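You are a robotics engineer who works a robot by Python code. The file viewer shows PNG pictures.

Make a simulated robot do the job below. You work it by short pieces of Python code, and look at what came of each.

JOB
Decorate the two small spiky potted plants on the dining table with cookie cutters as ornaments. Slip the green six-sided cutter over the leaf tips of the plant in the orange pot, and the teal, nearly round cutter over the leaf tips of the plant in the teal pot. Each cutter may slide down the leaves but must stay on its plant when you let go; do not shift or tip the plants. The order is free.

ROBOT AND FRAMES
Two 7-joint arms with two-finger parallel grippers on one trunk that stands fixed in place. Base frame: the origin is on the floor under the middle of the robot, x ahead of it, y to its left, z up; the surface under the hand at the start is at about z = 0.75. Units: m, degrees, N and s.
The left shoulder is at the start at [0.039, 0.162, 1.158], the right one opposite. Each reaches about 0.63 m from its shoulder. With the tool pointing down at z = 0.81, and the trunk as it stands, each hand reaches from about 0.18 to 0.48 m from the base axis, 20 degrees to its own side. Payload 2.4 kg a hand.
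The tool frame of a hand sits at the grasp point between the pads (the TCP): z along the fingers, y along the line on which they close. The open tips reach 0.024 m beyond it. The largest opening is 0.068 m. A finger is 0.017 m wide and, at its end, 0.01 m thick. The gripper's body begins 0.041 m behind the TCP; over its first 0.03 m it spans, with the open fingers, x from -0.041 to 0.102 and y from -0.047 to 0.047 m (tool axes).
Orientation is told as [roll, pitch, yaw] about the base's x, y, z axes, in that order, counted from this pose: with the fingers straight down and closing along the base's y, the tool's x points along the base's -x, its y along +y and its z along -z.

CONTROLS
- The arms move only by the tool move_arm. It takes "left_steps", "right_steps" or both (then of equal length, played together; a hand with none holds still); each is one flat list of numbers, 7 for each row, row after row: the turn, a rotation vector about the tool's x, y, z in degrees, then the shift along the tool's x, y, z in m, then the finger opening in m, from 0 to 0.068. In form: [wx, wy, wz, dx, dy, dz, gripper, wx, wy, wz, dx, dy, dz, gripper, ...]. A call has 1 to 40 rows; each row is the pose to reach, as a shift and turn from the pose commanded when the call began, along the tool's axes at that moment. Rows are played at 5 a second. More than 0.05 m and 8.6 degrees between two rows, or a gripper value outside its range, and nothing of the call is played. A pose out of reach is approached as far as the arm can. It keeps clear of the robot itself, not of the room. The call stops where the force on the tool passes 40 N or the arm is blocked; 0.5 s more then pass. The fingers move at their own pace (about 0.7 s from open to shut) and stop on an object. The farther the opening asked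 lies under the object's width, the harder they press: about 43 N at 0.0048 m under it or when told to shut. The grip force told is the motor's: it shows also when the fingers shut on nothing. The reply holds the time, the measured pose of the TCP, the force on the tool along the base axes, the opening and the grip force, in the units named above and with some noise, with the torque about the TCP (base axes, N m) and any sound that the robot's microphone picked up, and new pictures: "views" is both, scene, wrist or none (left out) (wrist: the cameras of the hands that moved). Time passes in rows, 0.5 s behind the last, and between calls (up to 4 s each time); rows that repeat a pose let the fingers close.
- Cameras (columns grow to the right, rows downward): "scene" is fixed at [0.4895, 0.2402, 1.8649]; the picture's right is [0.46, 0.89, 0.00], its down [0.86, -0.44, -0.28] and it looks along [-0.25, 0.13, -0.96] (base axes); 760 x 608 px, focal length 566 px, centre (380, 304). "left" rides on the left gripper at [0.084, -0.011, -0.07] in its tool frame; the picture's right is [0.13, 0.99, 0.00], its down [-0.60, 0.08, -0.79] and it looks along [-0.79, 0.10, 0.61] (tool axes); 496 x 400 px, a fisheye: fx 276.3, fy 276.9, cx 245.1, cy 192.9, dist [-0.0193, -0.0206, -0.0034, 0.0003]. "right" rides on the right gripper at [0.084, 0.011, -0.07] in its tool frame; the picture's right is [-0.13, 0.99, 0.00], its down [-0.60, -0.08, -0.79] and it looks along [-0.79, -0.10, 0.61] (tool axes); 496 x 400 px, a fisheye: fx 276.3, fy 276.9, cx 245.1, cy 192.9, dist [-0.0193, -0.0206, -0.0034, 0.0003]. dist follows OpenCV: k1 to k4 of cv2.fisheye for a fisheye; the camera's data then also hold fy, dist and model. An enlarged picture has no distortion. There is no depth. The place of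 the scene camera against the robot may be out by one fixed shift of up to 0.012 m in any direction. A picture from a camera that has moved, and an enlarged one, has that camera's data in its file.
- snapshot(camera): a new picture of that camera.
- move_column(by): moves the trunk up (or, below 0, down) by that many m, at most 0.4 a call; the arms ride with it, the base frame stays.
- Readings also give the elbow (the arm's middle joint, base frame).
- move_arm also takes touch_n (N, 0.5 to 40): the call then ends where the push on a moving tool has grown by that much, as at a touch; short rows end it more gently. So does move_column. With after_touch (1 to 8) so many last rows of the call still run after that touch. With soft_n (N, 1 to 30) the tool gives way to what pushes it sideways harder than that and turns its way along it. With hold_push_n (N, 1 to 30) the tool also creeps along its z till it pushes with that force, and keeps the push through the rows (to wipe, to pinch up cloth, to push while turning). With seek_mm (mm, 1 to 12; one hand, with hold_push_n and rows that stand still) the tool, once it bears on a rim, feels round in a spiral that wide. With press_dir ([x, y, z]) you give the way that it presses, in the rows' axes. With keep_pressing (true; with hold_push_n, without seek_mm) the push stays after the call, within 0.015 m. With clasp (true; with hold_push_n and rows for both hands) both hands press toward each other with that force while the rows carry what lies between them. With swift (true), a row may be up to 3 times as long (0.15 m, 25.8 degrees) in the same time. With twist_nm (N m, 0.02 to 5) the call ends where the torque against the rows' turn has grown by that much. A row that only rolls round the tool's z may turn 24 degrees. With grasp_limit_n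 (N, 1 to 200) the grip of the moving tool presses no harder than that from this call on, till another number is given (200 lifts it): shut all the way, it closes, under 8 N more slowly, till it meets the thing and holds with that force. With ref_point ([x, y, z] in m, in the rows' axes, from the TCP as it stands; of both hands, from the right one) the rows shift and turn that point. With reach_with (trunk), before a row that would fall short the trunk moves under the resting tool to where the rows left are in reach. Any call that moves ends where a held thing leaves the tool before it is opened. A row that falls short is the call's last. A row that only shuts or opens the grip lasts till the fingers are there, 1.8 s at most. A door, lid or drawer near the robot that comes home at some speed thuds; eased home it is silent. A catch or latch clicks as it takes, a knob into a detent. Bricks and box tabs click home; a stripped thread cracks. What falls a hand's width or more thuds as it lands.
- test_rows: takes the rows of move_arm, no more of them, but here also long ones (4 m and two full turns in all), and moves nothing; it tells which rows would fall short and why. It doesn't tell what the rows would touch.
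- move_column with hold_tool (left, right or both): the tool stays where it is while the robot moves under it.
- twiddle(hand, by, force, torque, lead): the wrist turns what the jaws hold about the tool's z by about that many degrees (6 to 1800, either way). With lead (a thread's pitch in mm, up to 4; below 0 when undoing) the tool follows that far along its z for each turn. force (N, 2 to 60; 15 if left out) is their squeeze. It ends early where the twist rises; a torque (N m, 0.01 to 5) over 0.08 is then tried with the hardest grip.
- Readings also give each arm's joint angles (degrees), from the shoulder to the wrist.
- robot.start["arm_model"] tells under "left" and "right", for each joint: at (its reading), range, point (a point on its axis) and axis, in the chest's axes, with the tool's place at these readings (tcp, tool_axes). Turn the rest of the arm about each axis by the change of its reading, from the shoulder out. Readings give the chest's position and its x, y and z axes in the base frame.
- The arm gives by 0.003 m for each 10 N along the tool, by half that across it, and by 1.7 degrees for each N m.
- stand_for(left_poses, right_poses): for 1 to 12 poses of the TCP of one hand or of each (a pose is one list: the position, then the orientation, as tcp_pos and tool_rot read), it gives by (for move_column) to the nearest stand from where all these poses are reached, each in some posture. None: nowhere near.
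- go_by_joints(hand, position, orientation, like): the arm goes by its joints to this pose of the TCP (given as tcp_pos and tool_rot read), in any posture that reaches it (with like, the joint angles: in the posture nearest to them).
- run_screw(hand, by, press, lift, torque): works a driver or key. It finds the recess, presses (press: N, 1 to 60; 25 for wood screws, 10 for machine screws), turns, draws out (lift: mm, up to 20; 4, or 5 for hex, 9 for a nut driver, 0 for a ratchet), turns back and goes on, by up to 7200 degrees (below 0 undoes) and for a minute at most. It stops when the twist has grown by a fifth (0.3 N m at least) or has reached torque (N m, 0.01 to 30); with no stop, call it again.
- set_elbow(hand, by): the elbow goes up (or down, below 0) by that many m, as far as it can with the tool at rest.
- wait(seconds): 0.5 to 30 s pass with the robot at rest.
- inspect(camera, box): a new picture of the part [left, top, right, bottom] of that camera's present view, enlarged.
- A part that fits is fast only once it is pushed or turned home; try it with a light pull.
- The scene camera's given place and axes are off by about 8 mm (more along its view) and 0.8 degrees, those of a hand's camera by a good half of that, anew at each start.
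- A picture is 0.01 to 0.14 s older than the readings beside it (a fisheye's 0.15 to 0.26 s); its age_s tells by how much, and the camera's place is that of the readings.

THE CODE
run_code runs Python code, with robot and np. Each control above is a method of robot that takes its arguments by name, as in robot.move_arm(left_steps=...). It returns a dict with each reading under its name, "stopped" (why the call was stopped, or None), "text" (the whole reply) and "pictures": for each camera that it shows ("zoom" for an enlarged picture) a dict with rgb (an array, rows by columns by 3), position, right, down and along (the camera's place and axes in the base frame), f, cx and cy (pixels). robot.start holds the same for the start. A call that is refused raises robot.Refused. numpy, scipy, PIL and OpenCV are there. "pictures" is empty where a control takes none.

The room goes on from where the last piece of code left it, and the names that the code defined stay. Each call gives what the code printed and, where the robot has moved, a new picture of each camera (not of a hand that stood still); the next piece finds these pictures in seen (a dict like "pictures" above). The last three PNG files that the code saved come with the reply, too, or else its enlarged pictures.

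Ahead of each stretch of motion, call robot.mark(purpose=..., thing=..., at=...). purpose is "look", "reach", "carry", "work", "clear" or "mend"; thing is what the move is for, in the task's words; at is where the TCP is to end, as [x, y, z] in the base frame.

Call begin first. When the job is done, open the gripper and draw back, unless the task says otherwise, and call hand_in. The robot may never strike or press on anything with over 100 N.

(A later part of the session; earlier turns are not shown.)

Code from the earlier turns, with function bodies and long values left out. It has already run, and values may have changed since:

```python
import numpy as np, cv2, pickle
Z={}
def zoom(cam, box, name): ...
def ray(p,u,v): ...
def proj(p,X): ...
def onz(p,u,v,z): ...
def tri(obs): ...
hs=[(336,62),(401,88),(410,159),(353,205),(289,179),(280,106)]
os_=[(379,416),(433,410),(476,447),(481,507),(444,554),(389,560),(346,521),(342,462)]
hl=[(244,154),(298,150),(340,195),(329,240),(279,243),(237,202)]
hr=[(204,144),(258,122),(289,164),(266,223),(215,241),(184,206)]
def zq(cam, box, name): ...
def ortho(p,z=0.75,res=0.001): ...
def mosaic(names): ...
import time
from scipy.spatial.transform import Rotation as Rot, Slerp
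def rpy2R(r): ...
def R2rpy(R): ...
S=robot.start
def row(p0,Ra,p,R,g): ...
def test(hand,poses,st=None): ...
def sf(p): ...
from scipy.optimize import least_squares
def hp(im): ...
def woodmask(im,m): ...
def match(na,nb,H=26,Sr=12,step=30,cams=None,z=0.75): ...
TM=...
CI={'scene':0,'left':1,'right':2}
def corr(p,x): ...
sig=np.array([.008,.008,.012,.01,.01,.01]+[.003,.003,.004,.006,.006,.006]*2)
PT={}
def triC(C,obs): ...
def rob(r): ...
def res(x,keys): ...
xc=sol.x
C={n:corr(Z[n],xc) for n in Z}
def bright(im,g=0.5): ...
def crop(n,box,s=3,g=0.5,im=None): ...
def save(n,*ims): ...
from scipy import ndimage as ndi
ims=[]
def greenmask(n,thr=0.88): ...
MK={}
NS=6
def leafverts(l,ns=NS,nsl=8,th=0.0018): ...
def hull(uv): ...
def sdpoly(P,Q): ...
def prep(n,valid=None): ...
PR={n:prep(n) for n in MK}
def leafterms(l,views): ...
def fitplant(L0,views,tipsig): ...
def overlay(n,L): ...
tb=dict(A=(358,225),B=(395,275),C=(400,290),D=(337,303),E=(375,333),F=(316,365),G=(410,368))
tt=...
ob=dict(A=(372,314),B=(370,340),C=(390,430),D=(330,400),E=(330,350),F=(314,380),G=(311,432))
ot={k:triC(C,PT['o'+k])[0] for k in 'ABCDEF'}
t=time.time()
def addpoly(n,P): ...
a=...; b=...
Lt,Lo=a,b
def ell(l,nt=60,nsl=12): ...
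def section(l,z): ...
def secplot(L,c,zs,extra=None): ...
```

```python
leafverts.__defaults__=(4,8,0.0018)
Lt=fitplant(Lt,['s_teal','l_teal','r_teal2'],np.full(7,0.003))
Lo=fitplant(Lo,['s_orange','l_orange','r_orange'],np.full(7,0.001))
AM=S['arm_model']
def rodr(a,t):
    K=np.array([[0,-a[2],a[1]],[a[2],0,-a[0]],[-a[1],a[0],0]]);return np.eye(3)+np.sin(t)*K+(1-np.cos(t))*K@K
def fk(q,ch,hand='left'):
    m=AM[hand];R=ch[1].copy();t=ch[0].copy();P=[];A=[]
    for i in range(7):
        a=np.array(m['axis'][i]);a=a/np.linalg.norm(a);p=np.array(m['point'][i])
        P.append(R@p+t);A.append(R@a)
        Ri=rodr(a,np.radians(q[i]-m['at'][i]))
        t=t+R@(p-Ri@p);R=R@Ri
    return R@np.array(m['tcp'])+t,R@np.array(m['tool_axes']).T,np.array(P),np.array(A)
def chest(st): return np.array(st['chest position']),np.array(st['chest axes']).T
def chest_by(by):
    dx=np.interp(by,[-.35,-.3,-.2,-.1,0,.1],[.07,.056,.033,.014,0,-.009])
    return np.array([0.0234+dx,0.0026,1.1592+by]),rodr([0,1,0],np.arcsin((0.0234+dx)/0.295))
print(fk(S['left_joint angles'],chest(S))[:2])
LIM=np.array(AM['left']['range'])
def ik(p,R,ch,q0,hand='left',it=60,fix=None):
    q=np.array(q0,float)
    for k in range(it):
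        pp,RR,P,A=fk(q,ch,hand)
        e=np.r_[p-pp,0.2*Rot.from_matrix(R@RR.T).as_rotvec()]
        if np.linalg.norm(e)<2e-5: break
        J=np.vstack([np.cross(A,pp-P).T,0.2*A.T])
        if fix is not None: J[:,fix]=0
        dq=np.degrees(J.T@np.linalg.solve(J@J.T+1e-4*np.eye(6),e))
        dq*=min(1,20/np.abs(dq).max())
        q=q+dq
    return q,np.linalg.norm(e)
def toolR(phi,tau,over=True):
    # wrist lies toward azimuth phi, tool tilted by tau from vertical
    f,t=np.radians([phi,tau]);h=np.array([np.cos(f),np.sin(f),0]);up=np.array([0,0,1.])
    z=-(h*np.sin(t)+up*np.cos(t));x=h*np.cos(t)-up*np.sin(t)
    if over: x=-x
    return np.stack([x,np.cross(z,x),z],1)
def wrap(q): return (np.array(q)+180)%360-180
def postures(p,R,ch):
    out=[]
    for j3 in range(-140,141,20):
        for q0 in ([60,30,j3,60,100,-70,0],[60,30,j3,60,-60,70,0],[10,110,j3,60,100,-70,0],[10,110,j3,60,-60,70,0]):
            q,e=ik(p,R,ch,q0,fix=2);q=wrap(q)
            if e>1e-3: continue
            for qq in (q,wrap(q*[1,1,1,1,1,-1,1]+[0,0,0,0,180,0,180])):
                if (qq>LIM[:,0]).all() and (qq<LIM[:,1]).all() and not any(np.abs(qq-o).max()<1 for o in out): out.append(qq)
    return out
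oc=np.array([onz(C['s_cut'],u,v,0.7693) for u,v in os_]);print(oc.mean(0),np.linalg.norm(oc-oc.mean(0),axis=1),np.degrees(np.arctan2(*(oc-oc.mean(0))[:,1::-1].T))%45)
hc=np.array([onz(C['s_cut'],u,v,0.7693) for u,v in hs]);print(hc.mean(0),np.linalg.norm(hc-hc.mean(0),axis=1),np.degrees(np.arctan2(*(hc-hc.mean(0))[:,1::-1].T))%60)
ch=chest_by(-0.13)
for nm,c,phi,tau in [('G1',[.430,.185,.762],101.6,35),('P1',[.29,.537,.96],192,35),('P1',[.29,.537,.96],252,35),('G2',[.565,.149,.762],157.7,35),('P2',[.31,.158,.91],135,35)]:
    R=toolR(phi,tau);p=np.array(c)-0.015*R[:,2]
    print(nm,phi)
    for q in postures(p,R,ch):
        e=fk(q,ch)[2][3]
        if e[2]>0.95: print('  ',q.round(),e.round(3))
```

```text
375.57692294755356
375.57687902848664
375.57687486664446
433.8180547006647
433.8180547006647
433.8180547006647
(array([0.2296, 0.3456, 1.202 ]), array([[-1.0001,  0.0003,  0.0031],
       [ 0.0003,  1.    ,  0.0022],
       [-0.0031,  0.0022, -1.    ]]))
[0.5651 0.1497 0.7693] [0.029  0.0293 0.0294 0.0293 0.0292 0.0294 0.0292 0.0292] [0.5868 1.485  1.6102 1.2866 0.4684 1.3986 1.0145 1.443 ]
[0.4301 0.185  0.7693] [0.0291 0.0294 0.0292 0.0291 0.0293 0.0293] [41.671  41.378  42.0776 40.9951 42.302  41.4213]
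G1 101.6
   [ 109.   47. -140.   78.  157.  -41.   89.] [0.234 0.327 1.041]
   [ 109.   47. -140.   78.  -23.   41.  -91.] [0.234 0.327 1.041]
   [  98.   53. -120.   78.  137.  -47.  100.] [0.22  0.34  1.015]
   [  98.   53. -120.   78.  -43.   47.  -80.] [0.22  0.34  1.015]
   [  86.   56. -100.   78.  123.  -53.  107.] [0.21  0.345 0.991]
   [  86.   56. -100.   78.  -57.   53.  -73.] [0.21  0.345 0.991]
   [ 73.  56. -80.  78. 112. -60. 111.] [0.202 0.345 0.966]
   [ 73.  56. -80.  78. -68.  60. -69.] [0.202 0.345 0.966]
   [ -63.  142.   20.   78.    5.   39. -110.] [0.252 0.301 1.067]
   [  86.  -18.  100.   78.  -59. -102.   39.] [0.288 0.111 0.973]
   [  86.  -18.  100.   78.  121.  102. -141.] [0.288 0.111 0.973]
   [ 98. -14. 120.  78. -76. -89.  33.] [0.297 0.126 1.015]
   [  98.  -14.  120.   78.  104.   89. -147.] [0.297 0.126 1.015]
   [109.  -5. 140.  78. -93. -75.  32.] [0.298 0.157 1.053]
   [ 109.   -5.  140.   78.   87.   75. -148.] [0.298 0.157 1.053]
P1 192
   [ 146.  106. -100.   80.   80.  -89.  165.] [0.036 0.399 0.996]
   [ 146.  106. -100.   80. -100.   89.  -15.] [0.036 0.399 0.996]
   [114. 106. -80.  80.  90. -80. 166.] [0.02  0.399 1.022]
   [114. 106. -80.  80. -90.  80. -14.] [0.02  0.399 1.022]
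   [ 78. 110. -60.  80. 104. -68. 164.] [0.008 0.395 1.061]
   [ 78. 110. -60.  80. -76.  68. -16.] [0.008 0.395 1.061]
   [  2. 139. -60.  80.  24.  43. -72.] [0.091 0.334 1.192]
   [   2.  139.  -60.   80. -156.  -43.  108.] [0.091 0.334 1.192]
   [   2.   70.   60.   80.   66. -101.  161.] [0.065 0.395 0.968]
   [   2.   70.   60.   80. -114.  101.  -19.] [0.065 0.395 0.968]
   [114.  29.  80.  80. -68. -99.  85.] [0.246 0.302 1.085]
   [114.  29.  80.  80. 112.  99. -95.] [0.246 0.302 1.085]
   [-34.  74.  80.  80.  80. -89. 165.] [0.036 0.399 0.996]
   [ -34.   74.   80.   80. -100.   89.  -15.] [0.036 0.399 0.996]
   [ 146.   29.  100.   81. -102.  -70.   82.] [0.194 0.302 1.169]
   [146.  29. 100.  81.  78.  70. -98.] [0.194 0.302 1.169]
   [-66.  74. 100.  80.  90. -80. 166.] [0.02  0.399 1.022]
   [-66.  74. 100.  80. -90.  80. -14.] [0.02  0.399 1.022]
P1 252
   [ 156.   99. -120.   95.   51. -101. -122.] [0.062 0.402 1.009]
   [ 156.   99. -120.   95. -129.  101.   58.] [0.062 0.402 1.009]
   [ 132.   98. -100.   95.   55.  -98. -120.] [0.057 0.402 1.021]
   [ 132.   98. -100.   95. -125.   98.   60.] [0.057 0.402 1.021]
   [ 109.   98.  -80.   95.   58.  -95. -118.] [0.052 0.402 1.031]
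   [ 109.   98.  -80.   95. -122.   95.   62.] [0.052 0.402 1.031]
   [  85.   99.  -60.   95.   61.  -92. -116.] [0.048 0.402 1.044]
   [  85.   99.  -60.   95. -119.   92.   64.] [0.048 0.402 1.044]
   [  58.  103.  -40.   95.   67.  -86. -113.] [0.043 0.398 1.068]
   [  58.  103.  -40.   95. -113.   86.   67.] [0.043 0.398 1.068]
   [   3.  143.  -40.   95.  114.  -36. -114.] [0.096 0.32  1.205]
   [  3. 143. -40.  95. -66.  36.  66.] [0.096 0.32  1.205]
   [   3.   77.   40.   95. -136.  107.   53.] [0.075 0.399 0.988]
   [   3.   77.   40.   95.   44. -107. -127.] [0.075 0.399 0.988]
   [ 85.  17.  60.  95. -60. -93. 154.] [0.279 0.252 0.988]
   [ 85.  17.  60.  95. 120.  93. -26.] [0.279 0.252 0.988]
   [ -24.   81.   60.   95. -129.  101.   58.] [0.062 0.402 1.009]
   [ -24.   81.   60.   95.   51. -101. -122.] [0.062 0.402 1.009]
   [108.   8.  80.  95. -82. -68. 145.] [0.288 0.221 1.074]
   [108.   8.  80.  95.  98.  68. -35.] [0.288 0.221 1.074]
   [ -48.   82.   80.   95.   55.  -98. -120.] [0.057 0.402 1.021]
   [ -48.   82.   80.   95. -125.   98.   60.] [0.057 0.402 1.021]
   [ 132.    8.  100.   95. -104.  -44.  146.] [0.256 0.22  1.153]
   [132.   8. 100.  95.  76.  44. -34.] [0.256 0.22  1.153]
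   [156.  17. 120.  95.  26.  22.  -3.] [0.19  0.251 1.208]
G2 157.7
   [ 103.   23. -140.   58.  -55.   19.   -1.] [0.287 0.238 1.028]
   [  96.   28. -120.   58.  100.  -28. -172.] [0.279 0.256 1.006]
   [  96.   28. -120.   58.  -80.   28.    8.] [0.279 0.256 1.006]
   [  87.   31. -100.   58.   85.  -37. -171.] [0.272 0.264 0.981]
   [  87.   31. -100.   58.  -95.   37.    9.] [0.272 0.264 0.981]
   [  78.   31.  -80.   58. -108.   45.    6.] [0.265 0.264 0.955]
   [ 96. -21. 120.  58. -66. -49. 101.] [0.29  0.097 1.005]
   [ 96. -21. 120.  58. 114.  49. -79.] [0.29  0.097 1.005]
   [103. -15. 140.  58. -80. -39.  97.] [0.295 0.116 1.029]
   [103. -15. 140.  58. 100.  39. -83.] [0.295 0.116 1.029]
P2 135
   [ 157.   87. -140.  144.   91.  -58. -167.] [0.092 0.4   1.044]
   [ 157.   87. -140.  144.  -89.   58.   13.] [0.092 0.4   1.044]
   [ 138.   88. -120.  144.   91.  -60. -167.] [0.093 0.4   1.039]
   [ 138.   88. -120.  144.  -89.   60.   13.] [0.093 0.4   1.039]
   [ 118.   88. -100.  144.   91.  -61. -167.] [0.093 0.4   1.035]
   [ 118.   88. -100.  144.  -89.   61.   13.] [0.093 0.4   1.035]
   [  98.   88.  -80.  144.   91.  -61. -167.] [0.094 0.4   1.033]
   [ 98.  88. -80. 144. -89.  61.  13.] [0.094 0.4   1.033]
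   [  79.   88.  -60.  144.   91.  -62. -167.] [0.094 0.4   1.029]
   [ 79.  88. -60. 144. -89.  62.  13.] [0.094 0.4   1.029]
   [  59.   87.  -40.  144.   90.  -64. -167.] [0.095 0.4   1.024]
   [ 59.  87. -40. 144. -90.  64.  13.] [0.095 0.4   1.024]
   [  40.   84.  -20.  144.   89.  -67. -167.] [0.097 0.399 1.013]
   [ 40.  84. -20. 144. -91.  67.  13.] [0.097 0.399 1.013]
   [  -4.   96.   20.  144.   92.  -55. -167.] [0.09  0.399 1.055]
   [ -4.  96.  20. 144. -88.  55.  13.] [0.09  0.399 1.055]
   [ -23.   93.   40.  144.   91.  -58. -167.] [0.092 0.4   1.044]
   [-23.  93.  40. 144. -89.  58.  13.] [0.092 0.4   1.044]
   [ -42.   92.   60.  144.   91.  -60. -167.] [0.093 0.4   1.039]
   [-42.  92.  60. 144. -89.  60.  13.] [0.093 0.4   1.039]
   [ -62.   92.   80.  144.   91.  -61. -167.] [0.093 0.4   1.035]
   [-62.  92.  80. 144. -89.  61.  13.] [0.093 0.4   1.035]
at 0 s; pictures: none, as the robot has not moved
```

```python
def segdist(a,b,P):
    P=np.atleast_2d(P);e=b-a;t=np.clip((P-a)@e/(e@e),0,1);return np.linalg.norm(P-a-t[:,None]*e,axis=1).min()
LP=np.vstack([leafverts(l,10,8) for l in np.vstack([Lt,Lo])])
def armclear(q,ch):
    p,R,P,A=fk(q,ch)
    return np.array([segdist(P[1],P[3],LP),segdist(P[3],P[5],LP),segdist(P[5],p,LP)])
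q0=np.array(S['left_joint angles']);qr=np.array(S['right_joint angles'])
def rightpts(ch):
    p,R,P,A=fk(qr,ch,'right')
    return np.vstack([np.linspace(P[3],P[5],8),np.linspace(P[5],p,8),p+R@[0.084,0.011,-0.07]])
RG2=toolR(158.7,35);CG2=np.array([.5651,.1497,.7615]);pG2=CG2-0.019*RG2[:,2]
for by in (-0.1,-0.13,-0.16):
    ch=chest_by(by)
    for j3 in (-135,-120,-100,-80):
        q,e=ik(pG2,RG2,ch,[96,28,j3,58,-80,28,8],fix=2);print(by,q.round(),armclear(q,ch))
ppre=pG2-0.06*RG2[:,2]+[0,0,0.02]
ch=chest(S)
ph=ppre+[-0.02,0,0.13]
for j3 in (-125,-105):
    q1,e=ik(ph,RG2,ch,[96,28,j3,58,-80,28,8],fix=2);print(ph,q1.round())
    RP=rightpts(ch)
    for s in np.linspace(0,1,11):
        q=q0+(q1-q0)*s;p,R,P,A=fk(q,ch)
        print(round(s,1),p.round(3),R[:,2].round(2),R[:,0].round(2),'el',P[3].round(3),'wr',P[5].round(3),armclear(q,ch).round(3),round(min(segdist(P[3],P[5],RP),segdist(P[5],p,RP)),3))
print(R2rpy(RG2))
print(test('left',[list(ph)+list(R2rpy(RG2))])['text'])
```

```text
-0.1 [  95.   21. -135.   51.  -56.   20.   -3.] [0.1152 0.0782 0.1237]
-0.1 [  90.   25. -120.   51.  -75.   25.    4.] [0.1101 0.074  0.1237]
-0.1 [  82.   27. -100.   51.  -93.   33.    5.] [0.102  0.0671 0.1237]
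-0.1 [  74.   27.  -80.   51. -107.   41.    3.] [0.0926 0.0588 0.1237]
-0.13 [ 103.   25. -135.   61.  -67.   21.    8.] [0.1198 0.0821 0.1237]
-0.13 [  97.   29. -120.   61.  -83.   28.   12.] [0.1155 0.0786 0.1237]
-0.13 [  87.   32. -100.   61.  -98.   37.   12.] [0.1089 0.073  0.1237]
-0.13 [  78.   32.  -80.   61. -110.   46.    9.] [0.1015 0.0666 0.1237]
-0.16 [ 110.   28. -135.   68.  -72.   24.   14.] [0.1189 0.0836 0.1237]
-0.16 [ 103.   33. -120.   68.  -86.   31.   17.] [0.1162 0.0812 0.1237]
-0.16 [  93.   36. -100.   68.  -99.   41.   17.] [0.1122 0.0776 0.1237]
-0.16 [  82.   36.  -80.   68. -110.   50.   13.] [0.1078 0.0734 0.1237]
[0.5029 0.1662 0.9762] [ 109.   40. -125.   83.  -90.   34.   25.]
0.0 [0.23  0.346 1.202] [ 0.  0. -1.] [-1.  0. -0.] el [0.022 0.363 1.289] wr [0.229 0.345 1.368] [0.345 0.406 0.277] 0.286
0.1 [0.269 0.42  1.167] [ 0.24  0.17 -0.96] [-0.95 -0.15 -0.27] el [0.019 0.382 1.253] wr [0.229 0.392 1.326] [0.345 0.358 0.203] 0.333
0.2 [0.306 0.48  1.137] [ 0.4   0.37 -0.84] [-0.87 -0.14 -0.48] el [0.026 0.394 1.218] wr [0.239 0.419 1.276] [0.345 0.305 0.156] 0.366
0.3 [0.351 0.513 1.117] [ 0.55  0.52 -0.65] [-0.78  0.03 -0.63] el [0.042 0.401 1.186] wr [0.26  0.426 1.226] [0.327 0.254 0.149] 0.385
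0.4 [0.406 0.507 1.111] [ 0.71  0.56 -0.43] [-0.66  0.33 -0.67] el [0.067 0.401 1.16 ] wr [0.288 0.414 1.181] [0.294 0.217 0.175] 0.38
0.5 [0.466 0.457 1.113] [ 0.88  0.42 -0.2 ] [-0.45  0.67 -0.59] el [0.097 0.395 1.142] wr [0.319 0.387 1.146] [0.265 0.202 0.202] 0.364
0.6 [0.514 0.369 1.114] [ 0.99  0.12 -0.05] [-0.13  0.93 -0.34] el [0.13  0.384 1.134] wr [0.349 0.349 1.123] [0.245 0.206 0.225] 0.34
0.7 [0.534 0.263 1.099] [ 0.96 -0.26 -0.06] [0.26 0.97 0.02] el [0.162 0.368 1.136] wr [0.374 0.306 1.109] [0.238 0.221 0.23 ] 0.313
0.8 [0.526 0.175 1.06 ] [ 0.8  -0.53 -0.26] [0.59 0.71 0.38] el [0.191 0.348 1.147] wr [0.393 0.264 1.103] [0.245 0.21  0.203] 0.286
0.9 [0.507 0.139 1.008] [ 0.61 -0.53 -0.58] [0.77 0.22 0.6 ] el [0.216 0.325 1.167] wr [0.405 0.227 1.105] [0.267 0.198 0.176] 0.26
1.0 [0.503 0.166 0.976] [ 0.53 -0.21 -0.82] [ 0.76 -0.3   0.57] el [0.233 0.301 1.193] wr [0.414 0.201 1.112] [0.293 0.2   0.169] 0.235
[0.5029 0.1662 0.9762] [  97.   45. -105.   83. -100.   44.   23.]
0.0 [0.23  0.346 1.202] [ 0.  0. -1.] [-1.  0. -0.] el [0.022 0.363 1.289] wr [0.229 0.345 1.368] [0.345 0.406 0.277] 0.286
0.1 [0.274 0.42  1.174] [ 0.27  0.2  -0.94] [-0.95 -0.13 -0.3 ] el [0.02  0.381 1.256] wr [0.229 0.388 1.331] [0.345 0.363 0.209] 0.329
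0.2 [0.314 0.483 1.156] [ 0.46  0.41 -0.79] [-0.84 -0.09 -0.54] el [0.026 0.393 1.223] wr [0.238 0.415 1.287] [0.345 0.315 0.175] 0.36
0.3 [0.357 0.518 1.149] [ 0.61  0.56 -0.56] [-0.72  0.11 -0.68] el [0.04  0.4   1.192] wr [0.256 0.425 1.242] [0.333 0.269 0.18 ] 0.38
0.4 [0.407 0.514 1.151] [ 0.77  0.57 -0.3 ] [-0.58  0.42 -0.7 ] el [0.061 0.401 1.165] wr [0.28  0.419 1.2  ] [0.301 0.231 0.203] 0.381
0.5 [0.461 0.465 1.154] [ 0.91  0.4  -0.06] [-0.37  0.74 -0.56] el [0.088 0.397 1.145] wr [0.309 0.399 1.165] [0.272 0.209 0.212] 0.369
0.6 [0.504 0.379 1.148] [1.   0.07 0.06] [-0.05  0.96 -0.27] el [0.118 0.388 1.132] wr [0.339 0.367 1.139] [0.249 0.205 0.22 ] 0.348
0.7 [0.524 0.276 1.121] [ 0.95 -0.31 -0.  ] [0.31 0.95 0.1 ] el [0.148 0.374 1.128] wr [0.366 0.327 1.122] [0.236 0.214 0.247] 0.32
0.8 [0.519 0.19  1.071] [ 0.79 -0.56 -0.25] [0.61 0.66 0.44] el [0.178 0.356 1.131] wr [0.388 0.283 1.113] [0.235 0.224 0.215] 0.293
0.9 [0.505 0.151 1.013] [ 0.61 -0.53 -0.59] [0.76 0.19 0.62] el [0.205 0.335 1.142] wr [0.404 0.24  1.11 ] [0.247 0.207 0.18 ] 0.268
1.0 [0.503 0.166 0.976] [ 0.53 -0.21 -0.82] [ 0.76 -0.3   0.57] el [0.227 0.312 1.16 ] wr [0.414 0.201 1.112] [0.27  0.199 0.169] 0.241
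[  0.   35.  158.7]
left hand would fall short: row 1 (row 1: joint 2, 7 at its end (1 is at the shoulder); short by 0.026 m and 10.0 degrees; another posture of the arm reaches the last pose; with reach_with the robot looks for a place from which the rows are in reach)
at 0 s; pictures: scene
```

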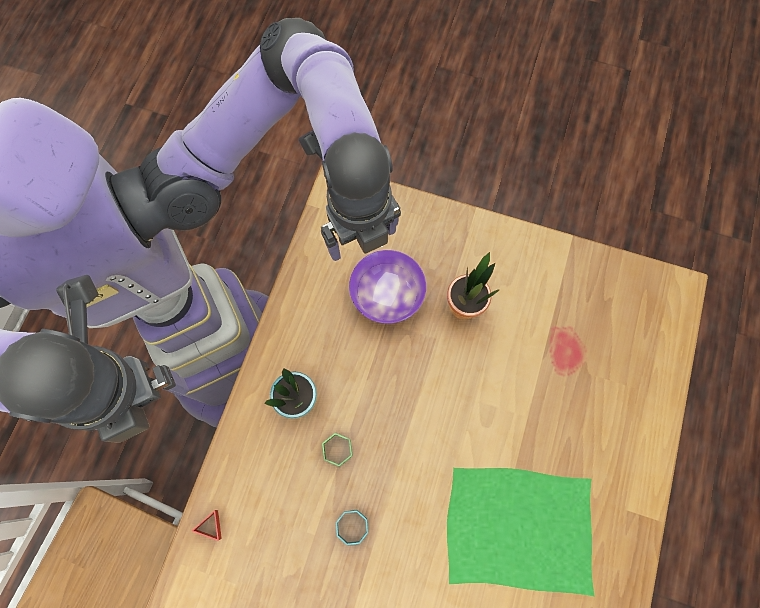

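```python
from scipy.optimize import minimize
WT=0.0025;RH=0.020
APO={6:0.02923*np.cos(np.pi/6),8:0.02925*np.cos(np.pi/8)}
def leafpts(l,n=70):
    b,t,tw,w=l[:3],l[3:6],l[6],l[7]
    a=t-b;L=np.linalg.norm(a);a=a/L
    e=np.array([np.cos(tw),np.sin(tw),0]);e=e-a*(e@a);e/=np.linalg.norm(e);nn=np.cross(a,e)
    s=np.r_[np.linspace(-0.6,0.96,n),0.98,0.993,1][:,None,None];ps=np.linspace(0,2*np.pi,12,endpoint=False)[None,:,None]
    return ((b+t)/2+s*a*L/2+np.sqrt(1-s*s)*(np.cos(ps)*e*w+np.sin(ps)*nn*0.002)).reshape(-1,3)
def ringR(phi,tx=0,ty=0):
    # ring frame: x toward the wrist, y closing axis (a flat's normal), z up
    return Rot.from_rotvec(np.radians([tx,ty,0])).as_matrix()@rodr([0,0,1],np.radians(phi))
def ringclear(c,Rr,n,Pin,Pout):
    an=np.pi/2+np.arange(n)*2*np.pi/n;N=np.stack([np.cos(an),np.sin(an)])
    out=[]
    for P,sg in ((Pin,-1),(Pout,1)):
        Q=(P-c)@Rr;r=sg*((Q[:,:2]@N).max(1)-APO[n])-WT/2;h=np.abs(Q[:,2])-RH/2
        d=np.where(h>0,np.hypot(np.maximum(np.abs(r+WT/2)-WT/2,0),h),r);out.append(d.min())
    return min(out)
def boxd(Q,lo,hi):
    d=np.maximum(np.array(lo)-Q,Q-np.array(hi));return (np.linalg.norm(np.maximum(d,0),axis=1)+np.minimum(d.max(1),0)).min()
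def gripclear(p,R,P,g0,g1=0.068):
    Q=(P-p)@R;Qa=Q.copy();Qa[:,1]=np.abs(Q[:,1])
    return boxd(Qa,[-.0095,g0/2,-.041],[.0095,g1/2+.012,.024]),boxd(Q,[-.041,-.047,-.12],[.102,.047,-.041])
IN={'o':[1,3,4,5],'t':[1,2,3,4]}
def split(L,k): return np.vstack([leafpts(L[i]) for i in IN[k]]),np.vstack([leafpts(L[i]) for i in range(7) if i not in IN[k]])
def toolfromring(c,Rr,tau=35):
    R=Rr@toolR(0,tau);return c+0.002*Rr[:,2]-0.019*R[:,2],R
def best(z,Rr,n,Pi,Po,c0):
    s=minimize(lambda x:-ringclear(np.r_[x/1000,z],Rr,n,Pi,Po)*1000,np.array(c0)*1000,method='Nelder-Mead',options=dict(xatol=.05,fatol=.02,initial_simplex=np.array(c0)*1000+np.array([[0,0],[2,0],[0,2]])))
    return np.r_[s.x/1000,z],-s.fun
Pi,Po=split(Lo,'o')
for phi in (235,245,250,255,260,270):
    Rr=ringR(phi);c=[.287,.536];o=[]
    for z in (0.99,0.98,0.97,0.96,0.95,0.94):
        cc,cl=best(z,Rr,6,Pi,Po,c[:2]);c=cc;o.append((round(float(cl),1),(cc[:2]*1000).round(1).tolist()))
    print(phi,o,np.round(gripclear(*toolfromring(cc,Rr),np.vstack([Pi,Po]),0.053),4))
Pi,Po=split(Lt,'t')
for phi in (100,110,120,130,140,150):
    Rr=ringR(phi);c=[.309,.159];o=[]
    for z in (0.935,0.92,0.91,0.90,0.89):
        cc,cl=best(z,Rr,8,Pi,Po,c[:2]);c=cc;o.append((round(float(cl),1),(cc[:2]*1000).round().tolist(),(np.array(gripclear(*toolfromring(cc,Rr),np.vstack([Pi,Po]),0.056))*1000).round(1).tolist()))
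    q,e=ik(*toolfromring(cc,Rr),chest_by(-0.1),[98,70,-100,130,-89,61,13],fix=2)
    print(phi,o,q.round())
```

```text
235 [(0.5, [286.9, 535.6]), (0.5, [288.4, 535.5]), (0.5, [288.5, 535.5]), (0.7, [286.6, 535.8]), (1.1, [287.2, 535.9]), (1.7, [288.5, 535.9])] [0.0053 0.0085]
245 [(1.5, [286.6, 535.8]), (1.3, [286.6, 535.9]), (1.3, [286.7, 535.9]), (1.4, [287.0, 535.9]), (1.7, [287.3, 536.0]), (2.2, [287.3, 536.0])] [0.0044 0.0086]
250 [(2.2, [284.3, 535.6]), (1.9, [285.3, 535.8]), (1.5, [286.5, 535.6]), (1.6, [286.6, 535.7]), (1.9, [286.9, 535.8]), (2.3, [287.1, 536.0])] [0.0044 0.0088]
255 [(2.3, [284.6, 535.5]), (1.5, [284.6, 536.6]), (1.2, [286.5, 535.1]), (1.4, [286.8, 535.3]), (1.7, [287.0, 535.6]), (2.1, [287.1, 536.0])] [0.0046 0.0089]
260 [(1.6, [285.8, 534.6]), (0.9, [286.1, 535.3]), (0.7, [286.3, 535.5]), (1.0, [287.1, 535.3]), (1.4, [286.8, 536.0]), (1.8, [287.6, 536.0])] [0.0053 0.0091]
270 [(0.6, [289.6, 532.9]), (0.1, [290.4, 533.1]), (0.1, [289.8, 533.7]), (0.5, [290.0, 534.0]), (1.0, [289.5, 534.9]), (1.5, [290.1, 535.1])] [0.0075 0.0106]
100 [(5.2, [310.0, 159.0], [10.8, 54.9]), (5.2, [310.0, 159.0], [7.7, 42.3]), (4.8, [310.0, 158.0], [-0.8, 33.8]), (3.0, [310.0, 156.0], [-8.2, 24.4]), (0.8, [310.0, 157.0], [-7.3, 16.9])] [ 103.   82. -100.  125.  -68.   59.  -44.]
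110 [(5.6, [311.0, 161.0], [14.7, 54.6]), (5.2, [310.0, 159.0], [11.5, 41.8]), (5.0, [309.0, 158.0], [3.1, 33.4]), (3.3, [309.0, 156.0], [-5.3, 24.2]), (1.1, [309.0, 156.0], [-7.4, 16.0])] [ 103.   85. -100.  131.  -76.   55.  -29.]
120 [(5.9, [312.0, 161.0], [17.2, 54.3]), (5.2, [310.0, 159.0], [9.8, 41.7]), (4.6, [308.0, 157.0], [6.3, 32.9]), (2.7, [308.0, 157.0], [-0.6, 24.7]), (0.6, [308.0, 157.0], [-2.9, 16.5])] [ 103.   87. -100.  136.  -85.   52.  -13.]
130 [(5.3, [310.0, 160.0], [12.6, 54.1]), (5.3, [309.0, 159.0], [8.4, 41.8]), (4.8, [309.0, 159.0], [8.9, 33.6]), (2.3, [309.0, 157.0], [4.5, 24.8]), (0.3, [309.0, 157.0], [0.7, 16.2])] [ 103.   88. -100.  141.  -96.   52.    5.]
140 [(5.1, [310.0, 159.0], [11.0, 54.2]), (5.2, [309.0, 158.0], [8.4, 41.9]), (4.6, [310.0, 158.0], [7.8, 33.4]), (2.9, [310.0, 156.0], [7.5, 24.4]), (0.8, [310.0, 156.0], [5.0, 16.2])] [ 102.   87. -100.  146. -107.   54.   23.]
150 [(5.3, [310.0, 159.0], [10.0, 54.6]), (5.2, [310.0, 159.0], [7.5, 42.5]), (5.1, [309.0, 158.0], [8.1, 34.5]), (3.3, [309.0, 156.0], [6.6, 25.5]), (1.1, [310.0, 156.0], [6.9, 17.3])] [ 102.   85. -100.  150. -117.   59.   42.]
at 0 s; pictures: none, as the robot has not moved
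```

```python
BY=-0.11
ppre=pG2-0.04*RG2[:,2]+[0,0,0.03]
ph=ppre+[0,0,-BY]
q1,e=ik(ph,RG2,chest(S),[96,28,-120,58,-80,28,8],fix=2);print(ph,q1.round())
F=lambda a:[float(x) for x in a]
robot.mark(purpose='reach',thing='teal, nearly round cutter',at=F(pG2))
try:
    st=robot.go_by_joints(hand='left',position=F(ph),orientation=F(R2rpy(RG2)),like=F(q1))
    print(st['text'])
except robot.Refused as ex: print('refused',ex)
```

```text
[0.5336 0.162  0.9498] [ 100.   33. -120.   67.  -82.   33.   13.]
time: 4.6
left_tcp_pos: [0.533, 0.1611, 0.951]
left_tool_rot: [0.1, 35.4, 158.9]
left_force: [0.1, 0.1, -0.2]
left_ft_torque: [-0.05, -0.02, 0.0]
left_gripper_width: 0.0681
left_gripper_force: 0.1
left_joint angles: [101.5, 34.5, -121.1, 70.5, -85.3, 32.3, 17.3]
left_elbow: [0.2481, 0.2814, 1.169]
right_tcp_pos: [0.3241, 0.0529, 1.2779]
right_tool_rot: [-0.1, 0.1, 0.1]
right_force: [0.2, 0.4, 0.2]
right_ft_torque: [0.0, -0.01, 0.01]
right_gripper_width: 0.0679
right_gripper_force: 0.1
right_joint angles: [146.0, -12.0, -107.0, 34.9, -37.6, 115.7, -128.5]
right_elbow: [0.1891, -0.0849, 1.3297]
trunk travel left (down, up): [-0.372, 0.478]
chest position: [0.0245, 0.0019, 1.1568]
chest axes: [[0.9967, -0.0002, -0.0818], [0.0, 1.0, -0.0017], [0.0818, 0.0017, 0.9966]]
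at 5 s; pictures: scene, left
```

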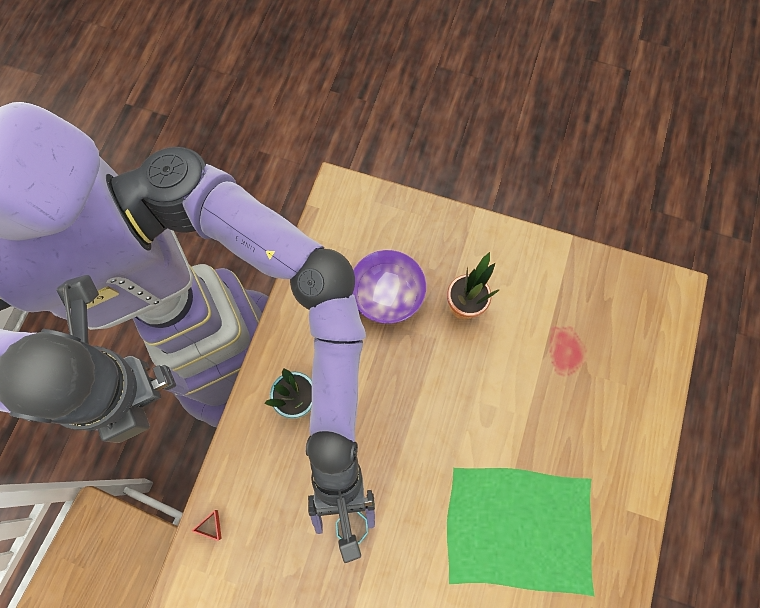

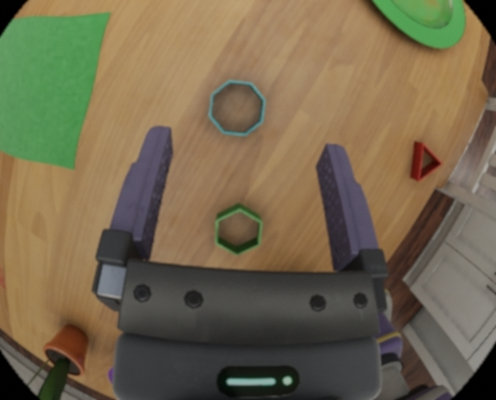

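```python
ST={'start':S,'a':st}
zq('left',[180,60,300,160],'la_oct');zq('left',[180,180,300,275],'la_hex')
for i,b in enumerate([[100,0,260,130],[250,0,410,140],[170,120,330,260],[340,60,470,200]]): zq('left',b,'laT%d'%i)
zq('left',[20,300,120,400],'la_orange')
st=robot.move_column(by=BY);print(st['text']);ST['b']=st
zq('left',[160,40,320,190],'lb_oct')
for i,b in enumerate([[90,0,260,130],[250,0,410,140],[170,120,330,260],[340,60,470,200]]): zq('left',b,'lbT%d'%i)
save('a',Z['la_oct']['rgb'],Z['la_hex']['rgb'],Z['lb_oct']['rgb'])
```

```text
time: 6.5
left_tcp_pos: [0.5333, 0.1606, 0.8409]
left_tool_rot: [0.1, 34.9, 158.8]
left_force: [0.7, 0.7, -0.8]
left_ft_torque: [-0.01, -0.02, -0.03]
left_gripper_width: 0.0681
left_gripper_force: 0.0
left_joint angles: [87.2, 41.6, -88.4, 77.4, -108.0, 49.3, 19.6]
left_elbow: [0.247, 0.3046, 1.0113]
right_tcp_pos: [0.3233, 0.0503, 1.1674]
right_tool_rot: [-0.1, 0.0, 0.1]
right_force: [-0.1, 0.3, 0.4]
right_ft_torque: [0.02, 0.0, -0.01]
right_gripper_width: 0.0679
right_gripper_force: 0.0
right_joint angles: [148.0, -6.7, -95.3, 45.8, -44.6, 115.0, -119.4]
right_elbow: [0.2065, -0.1077, 1.2219]
trunk travel left (down, up): [-0.262, 0.588]
chest position: [0.0404, 0.0002, 1.0485]
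chest axes: [[0.9896, -0.0002, -0.144], [0.0, 1.0, -0.0017], [0.144, 0.0016, 0.9896]]
at 6 s; pictures: scene, right, left, a.png
```

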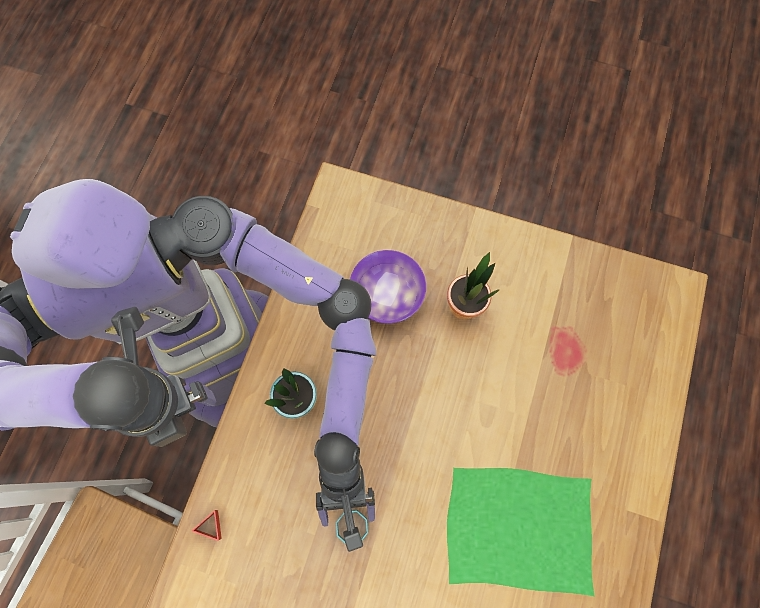

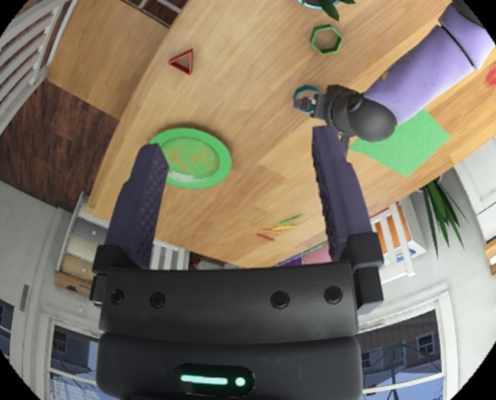

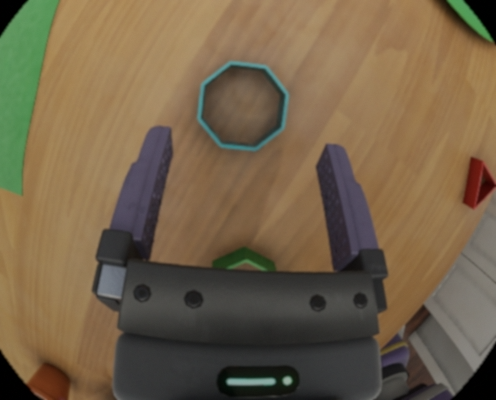

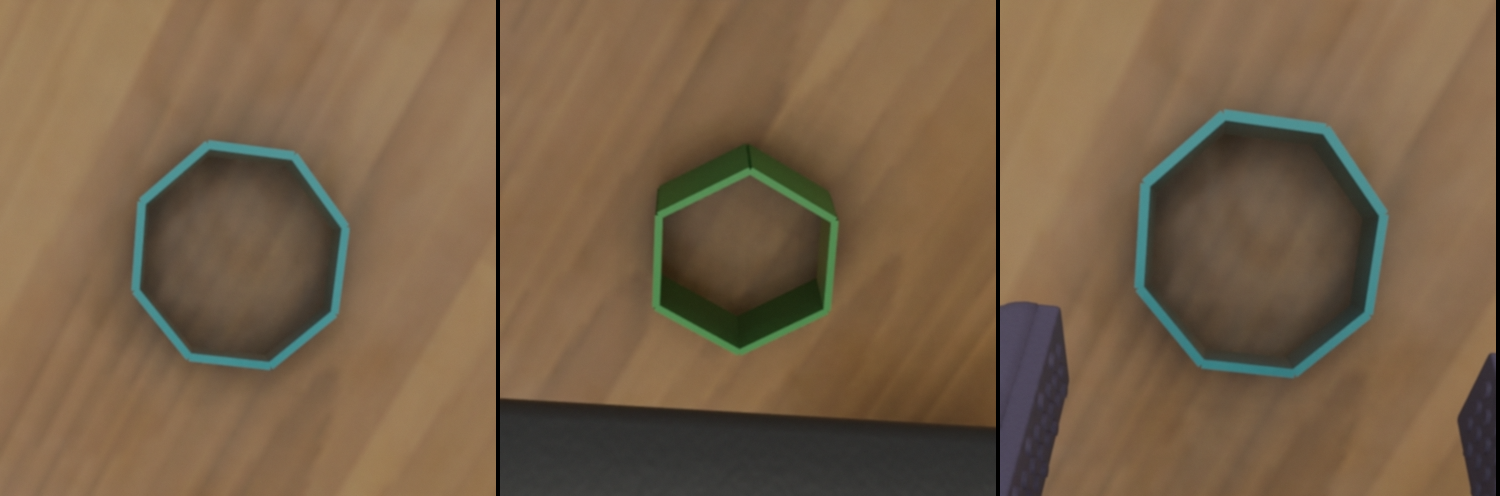

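```python
zq('left',[110,110,220,220],'lb_fl');zq('left',[280,125,390,235],'lb_fr')
zq('right',[245,0,395,2],'rb_teal')
for i,b in enumerate([[170,0,300,110],[270,0,410,110]]): zq('right',b,'rbT%d'%i)
C={n:corr(Z[n],xc) for n in Z}
for a in [n for n in Z if n.startswith('sT')]:
    for b in [n for n in Z if n[:3] in('laT','lbT','rbT')]:
        TM+=match(a,b,cams=C,Sr=8)
from collections import Counter
print(Counter(m[2][:3] for m in TM))
def refine_ring(n,V,col):
    # V: rough pixel vertices of the top rim; returns centre-line vertices
    im=Z[n]['rgb'].astype(np.float32)
    s=(im[...,1]+im[...,2])/2-0.75*im[...,0] if col=='t' else im[...,1]-0.8*im[...,0]
    V=np.array(V,float)
    for it,W in enumerate((12,9)):
        Ls=[]
        for a,b in zip(V,np.roll(V,-1,0)):
            e=(b-a)/np.linalg.norm(b-a);nn=np.array([-e[1],e[0]]);P=[]
            for t in np.linspace(.2,.8,12):
                d=np.arange(-W,W+.1,.25);U=a+(b-a)*t+d[:,None]*nn
                v=ndi.map_coordinates(s,[U[:,1],U[:,0]],order=1);w=np.clip(v-0.6*v.max(),0,0.25*v.max())
                P.append(a+(b-a)*t+nn*(w@d)/w.sum())
            P=np.array(P);m=P.mean(0);nn=np.linalg.svd(P-m)[2][1];Ls.append(np.r_[nn,-nn@m])
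        V=np.array([np.cross(Ls[i-1],Ls[i]) for i in range(len(V))]);V=V[:,:2]/V[:,2:]
    return V
def order(n,V,P3):
    U=proj(C[n],P3);V=np.array(V,float);U=U-U.mean(0)+V.mean(0)
    return V[[np.linalg.norm(V-u,axis=1).argmin() for u in U]]
OV={'s_cut':os_,'la_oct':[(209,147),(294,157),(344,228),(335,312),(269,366),(190,356),(136,290),(143,203)],'lb_oct':[(225,116),(325,129),(382,213),(369,315),(294,373),(203,365),(140,289),(146,184)]}
HV={'s_cut':hs,'l_cut':hl,'r_cut':hr,'la_hex':[(250,171),(333,219),(327,309),(240,350),(157,306),(160,215)]}
for i in range(8): PT['c%d'%i]=[]
for i in range(6): PT['h%d'%i]=[]
for n,V in OV.items():
    V=refine_ring(n,order(n,V,oc),'t')
    for i in range(8): PT['c%d'%i].append((n,*V[i]))
    print(n,np.mean([onz(C[n],*v,0.7693) for v in V],0))
for n,V in HV.items():
    V=refine_ring(n,order(n,V,hc),'g')
    for i in range(6): PT['h%d'%i].append((n,*V[i]))
    print(n,np.mean([onz(C[n],*v,0.7693) for v in V],0))
# each hand pose gets its own small error too
def grp(n): return (Z[n]['cam'],)+tuple(np.round(Z[n]['position'],3))
def bundle(x0=None,extra=None):
    used={m[0] for m in TM}|{m[2] for m in TM}|{o[0] for k in PT for o in PT[k]}
    G=[];gi={}
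    for n in Z:
        if Z[n]['cam']=='scene': continue
        for i,(c,p) in enumerate(G):
            if c==Z[n]['cam'] and np.linalg.norm(p-Z[n]['position'])<0.002: gi[n]=i;break
        else: G.append((Z[n]['cam'],Z[n]['position']));gi[n]=len(G)-1
    def cams(x,names):
        out={}
        for n in names:
            y=x[:18].copy()
            if n in gi: k=6*CI[Z[n]['cam']];y[k:k+6]+=x[19+6*gi[n]:25+6*gi[n]]
            out[n]=corr(Z[n],y)
        return out
    pairs={}
    for a,ua,b,ub in TM: pairs.setdefault((a,b),[]).append(np.r_[ua,ub])
    pairs={k:np.array(v) for k,v in pairs.items()}
    def f(x):
        C=cams(x,used);r=[]
        for (a,b),U in pairs.items():
            p=C[a];D=p['along']+((U[:,0:1]-p['cx'])*p['right']+(U[:,1:2]-p['cy'])*p['down'])/p['f']
            X=p['position']+D*((x[18]-p['position'][2])/D[:,2:])
            sc=np.maximum(0.6,0.0004*Z[b]['f']/np.linalg.norm(Z[b]['position']-[*X.mean(0)[:2].round(1),0.75]))
            r.append(rob((proj(C[b],X)-U[:,2:]).ravel()/sc))
        r+=[rob(triC(C,PT[k])[1]/(0.5 if k[0] in 'ch' else 1.2)) for k in PT]
        if extra: r.append(extra(x))
        return np.concatenate(r+[x[:18]/sig,[(x[18]-0.75)/0.004],x[19:]/np.tile([.0004]*3+[.0012]*3,len(G))])
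    x=np.r_[np.zeros(18),0.75,np.zeros(6*len(G))]
    if x0 is not None: x[:19]=x0[:19]
    s=least_squares(f,x,x_scale=0.01,max_nfev=30)
    print(s.x[:18].reshape(3,6),s.x[18],np.median(np.abs(s.fun)));print(s.x[19:].reshape(-1,6)*1000)
    return s.x,cams(s.x,Z)
xc,C=bundle(xc)
oc=np.array([triC(C,PT['c%d'%i])[0] for i in range(8)]);hc=np.array([triC(C,PT['h%d'%i])[0] for i in range(6)])
for P,m in((oc,45),(hc,60)): print(P.mean(0),np.linalg.norm(P-P.mean(0),axis=1).mean(),np.degrees(np.arctan2(*(P-P.mean(0))[:,1::-1].T))%m)
def pose(st,h='left'): return np.array(st[h+'_tcp_pos']),rpy2R(st[h+'_tool_rot'])
p,R=pose(st);ims=[]
for n,sg in(('lb_fl',-1),('lb_fr',1)):
    im=bright(Z[n]['rgb']).copy()
    P=np.array([[.0085,sg*.034,-.02],[.0085,sg*.034,.024],[-.0085,sg*.034,.024],[-.0085,sg*.034,-.02]])@R.T+p
    cv2.polylines(im,[(proj(corr(Z[n],xc),P)*16).astype(np.int32)],False,(255,0,0),1,cv2.LINE_AA,4);ims.append(im)
save('a',*ims)
for j3 in (-100,-80,-60,-40,-20):
    q,e=ik(pG2,RG2,chest(st),[80,28,j3,58,-110,48,8],fix=2);print(q.round(),armclear(q,chest(st)),fk(q,chest(st))[2][3])
print([Z[n]['position'] for n in Z if n.startswith('lb')])
```

```text
Counter({'rT2': 37, 'laT': 31, 'rT0': 30, 'rbT': 26, 'rT3': 18, 'rT1': 13, 'lbT': 13, 'lT1': 12, 'lT3': 11, 'lT4': 10, 'lT0': 6, 'lT5': 4, 'lT2': 3})
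s_cut [0.5651 0.1494 0.7693]
la_oct [0.5607 0.1507 0.7693]
lb_oct [0.5625 0.1506 0.7693]
s_cut [0.4298 0.1847 0.7693]
l_cut [0.4297 0.1848 0.7693]
r_cut [0.4297 0.1847 0.7693]
la_hex [0.4236 0.1868 0.7693]
[[ 0.0001  0.0042  0.0064 -0.0016  0.0026 -0.0019]
 [-0.     -0.0018 -0.0011 -0.0081 -0.0091 -0.0065]
 [ 0.0049 -0.0011 -0.0001 -0.0066 -0.0064  0.0006]] 0.7528801602852585 0.34672023019755904
[[-0.004   0.1888 -0.2995 -0.8646 -0.2033  0.3294]
 [ 0.0923 -0.211   0.2546  0.5499 -0.0367  0.1782]
 [ 0.0617 -0.8643  0.6126  1.1259 -1.025   0.1937]
 [-0.0576  0.6435 -0.3237 -0.5863  0.863  -0.7842]
 [-0.0059  0.1917 -0.2555 -0.8116 -0.22   -0.1555]]
[0.5619 0.1504 0.7732] 0.0288496864194736 [1.0577 1.0341 0.9812 0.8421 0.8596 1.0088 0.9696 1.021 ]
[0.4279 0.1858 0.7726] 0.02892443215282717 [41.4562 41.5899 41.4269 41.4445 41.5023 41.4634]
[  85.   30. -100.   55.  -95.   35.    8.] [0.1047 0.0694 0.1237] [0.2692 0.2565 0.9905]
[  76.   30.  -80.   55. -108.   43.    6.] [0.0957 0.0616 0.1237] [0.2615 0.2565 0.9667]
[  67.   27.  -60.   55. -121.   51.    1.] [0.086  0.0525 0.1237] [0.2544 0.2488 0.9432]
[  60.   22.  -40.   55. -133.   58.   -6.] [0.072  0.0413 0.1237] [0.2485 0.2328 0.9217]
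[  55.   14.  -20.   55. -147.   64.  -15.] [0.0495 0.0249 0.1237] [0.2449 0.2082 0.9052]
[array([0.5642, 0.1604, 0.9461]), array([0.5642, 0.1604, 0.9461]), array([0.5642, 0.1604, 0.9461]), array([0.5642, 0.1604, 0.9461]), array([0.5642, 0.1604, 0.9461]), array([0.5642, 0.1604, 0.9461]), array([0.5642, 0.1604, 0.9461])]
at 6 s; pictures: a.png
```

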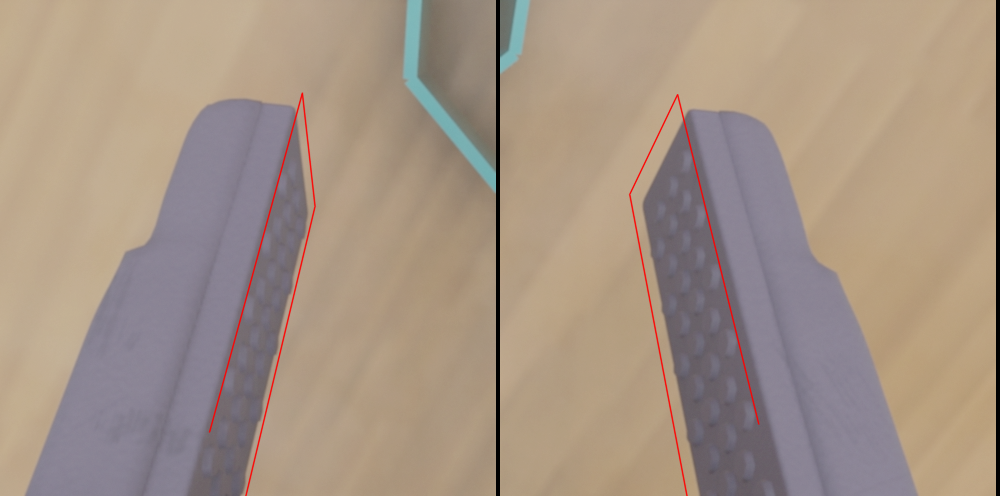

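```python
from scipy.interpolate import PchipInterpolator, CubicSpline
def path(W,v=0.15,w=35,nmin=3,smooth=True):
    # W: list of (p,R); flowing path through them, eased at both ends
    P=np.array([a for a,b in W]);Rs=Rot.from_matrix([b for a,b in W])
    d=np.maximum(np.linalg.norm(np.diff(P,axis=0),axis=1)/v,np.degrees((Rs[:-1].inv()*Rs[1:]).magnitude())/w)+1e-6
    T=np.r_[0,np.cumsum(d)];n=max(nmin,int(np.ceil(T[-1]*5+2)))
    vel=np.minimum(1,np.minimum(np.arange(n)+.6,n-np.arange(n)-.5)/2.2);s=np.cumsum(vel);s=np.clip(s/s[-1]*T[-1],0,T[-1])
    return list(zip(PchipInterpolator(T,P)(s),Slerp(T,Rs)(s).as_matrix()))
def rows(cur,poses,g):
    g=np.broadcast_to(g,len(poses))
    return F(sum([row(*cur,p,R,gg) for (p,R),gg in zip(poses,g)],[]))
def go(W,g,v=0.15,w=35,nmin=3,dry=False,**kw):
    global cur,st
    ps=path([cur]+W,v,w,nmin);r=rows(cur,ps,g)
    if dry: print(len(ps),robot.test_rows(left_steps=r)['text']);return ps
    st=robot.move_arm(left_steps=r,**kw);show()
    cur=pose(st) if st['stopped'] else ps[-1]
    print('err mm',(pose(st)[0]-ps[-1][0])*1000)
def show():
    print({k:v for k,v in st.items() if k.startswith('left') or k in('stopped','time','chest position','right_tcp_pos','sound','sounds')})
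    print([l for l in st['text'].splitlines() if not l.startswith(('left_','right_','chest','time','trunk'))])
cur=pose(st)
RG2=toolR(158.5,35);CG2=np.array([.5619,.1504,.7640]);pG2=CG2-0.019*RG2[:,2]
p1=pG2+[-0.004,0.0015,0.026]
for j3 in (-80,-60,-40):
    q,e=ik(p1,RG2,chest(st),[80,28,j3,58,-110,48,8],fix=2);print(q.round(),armclear(q,chest(st)))
robot.mark(purpose='reach',thing='teal, nearly round cutter',at=F(pG2))
go([(p1,RG2)],0.068,v=0.08)
zq('left',[120,40,380,230],'lc_oct');
```

```text
[  78.   35.  -80.   64. -110.   47.   10.] [0.1178 0.0765 0.1222]
[  69.   32.  -60.   64. -121.   56.    5.] [0.1044 0.0649 0.1222]
[  60.   26.  -40.   64. -133.   64.   -2.] [0.0879 0.0505 0.1222]
{'stopped': None, 'time': 8.2, 'left_tcp_pos': [0.5485, 0.1559, 0.8059], 'left_tool_rot': [-0.2, 35.2, 158.3], 'left_force': [0.2, 0.3, -0.4], 'left_ft_torque': [0.01, 0.02, -0.01], 'left_gripper_width': 0.0681, 'left_gripper_force': 0.2, 'left_joint angles': [82.7, 35.8, -88.6, 66.6, -107.1, 43.5, 14.1], 'left_elbow': [0.2554, 0.281, 0.9896], 'right_tcp_pos': [0.3243, 0.0512, 1.1659], "left joints allow a turn about the tool's z of": [180.0, -170.0], 'chest position': [0.0408, 0.0002, 1.0484]}
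["left joints allow a turn about the tool's z of: [180.0, -170.0]"]
err mm [0.7396 0.0059 0.3361]
at 8 s; pictures: scene, left, 233_zoom.png
```

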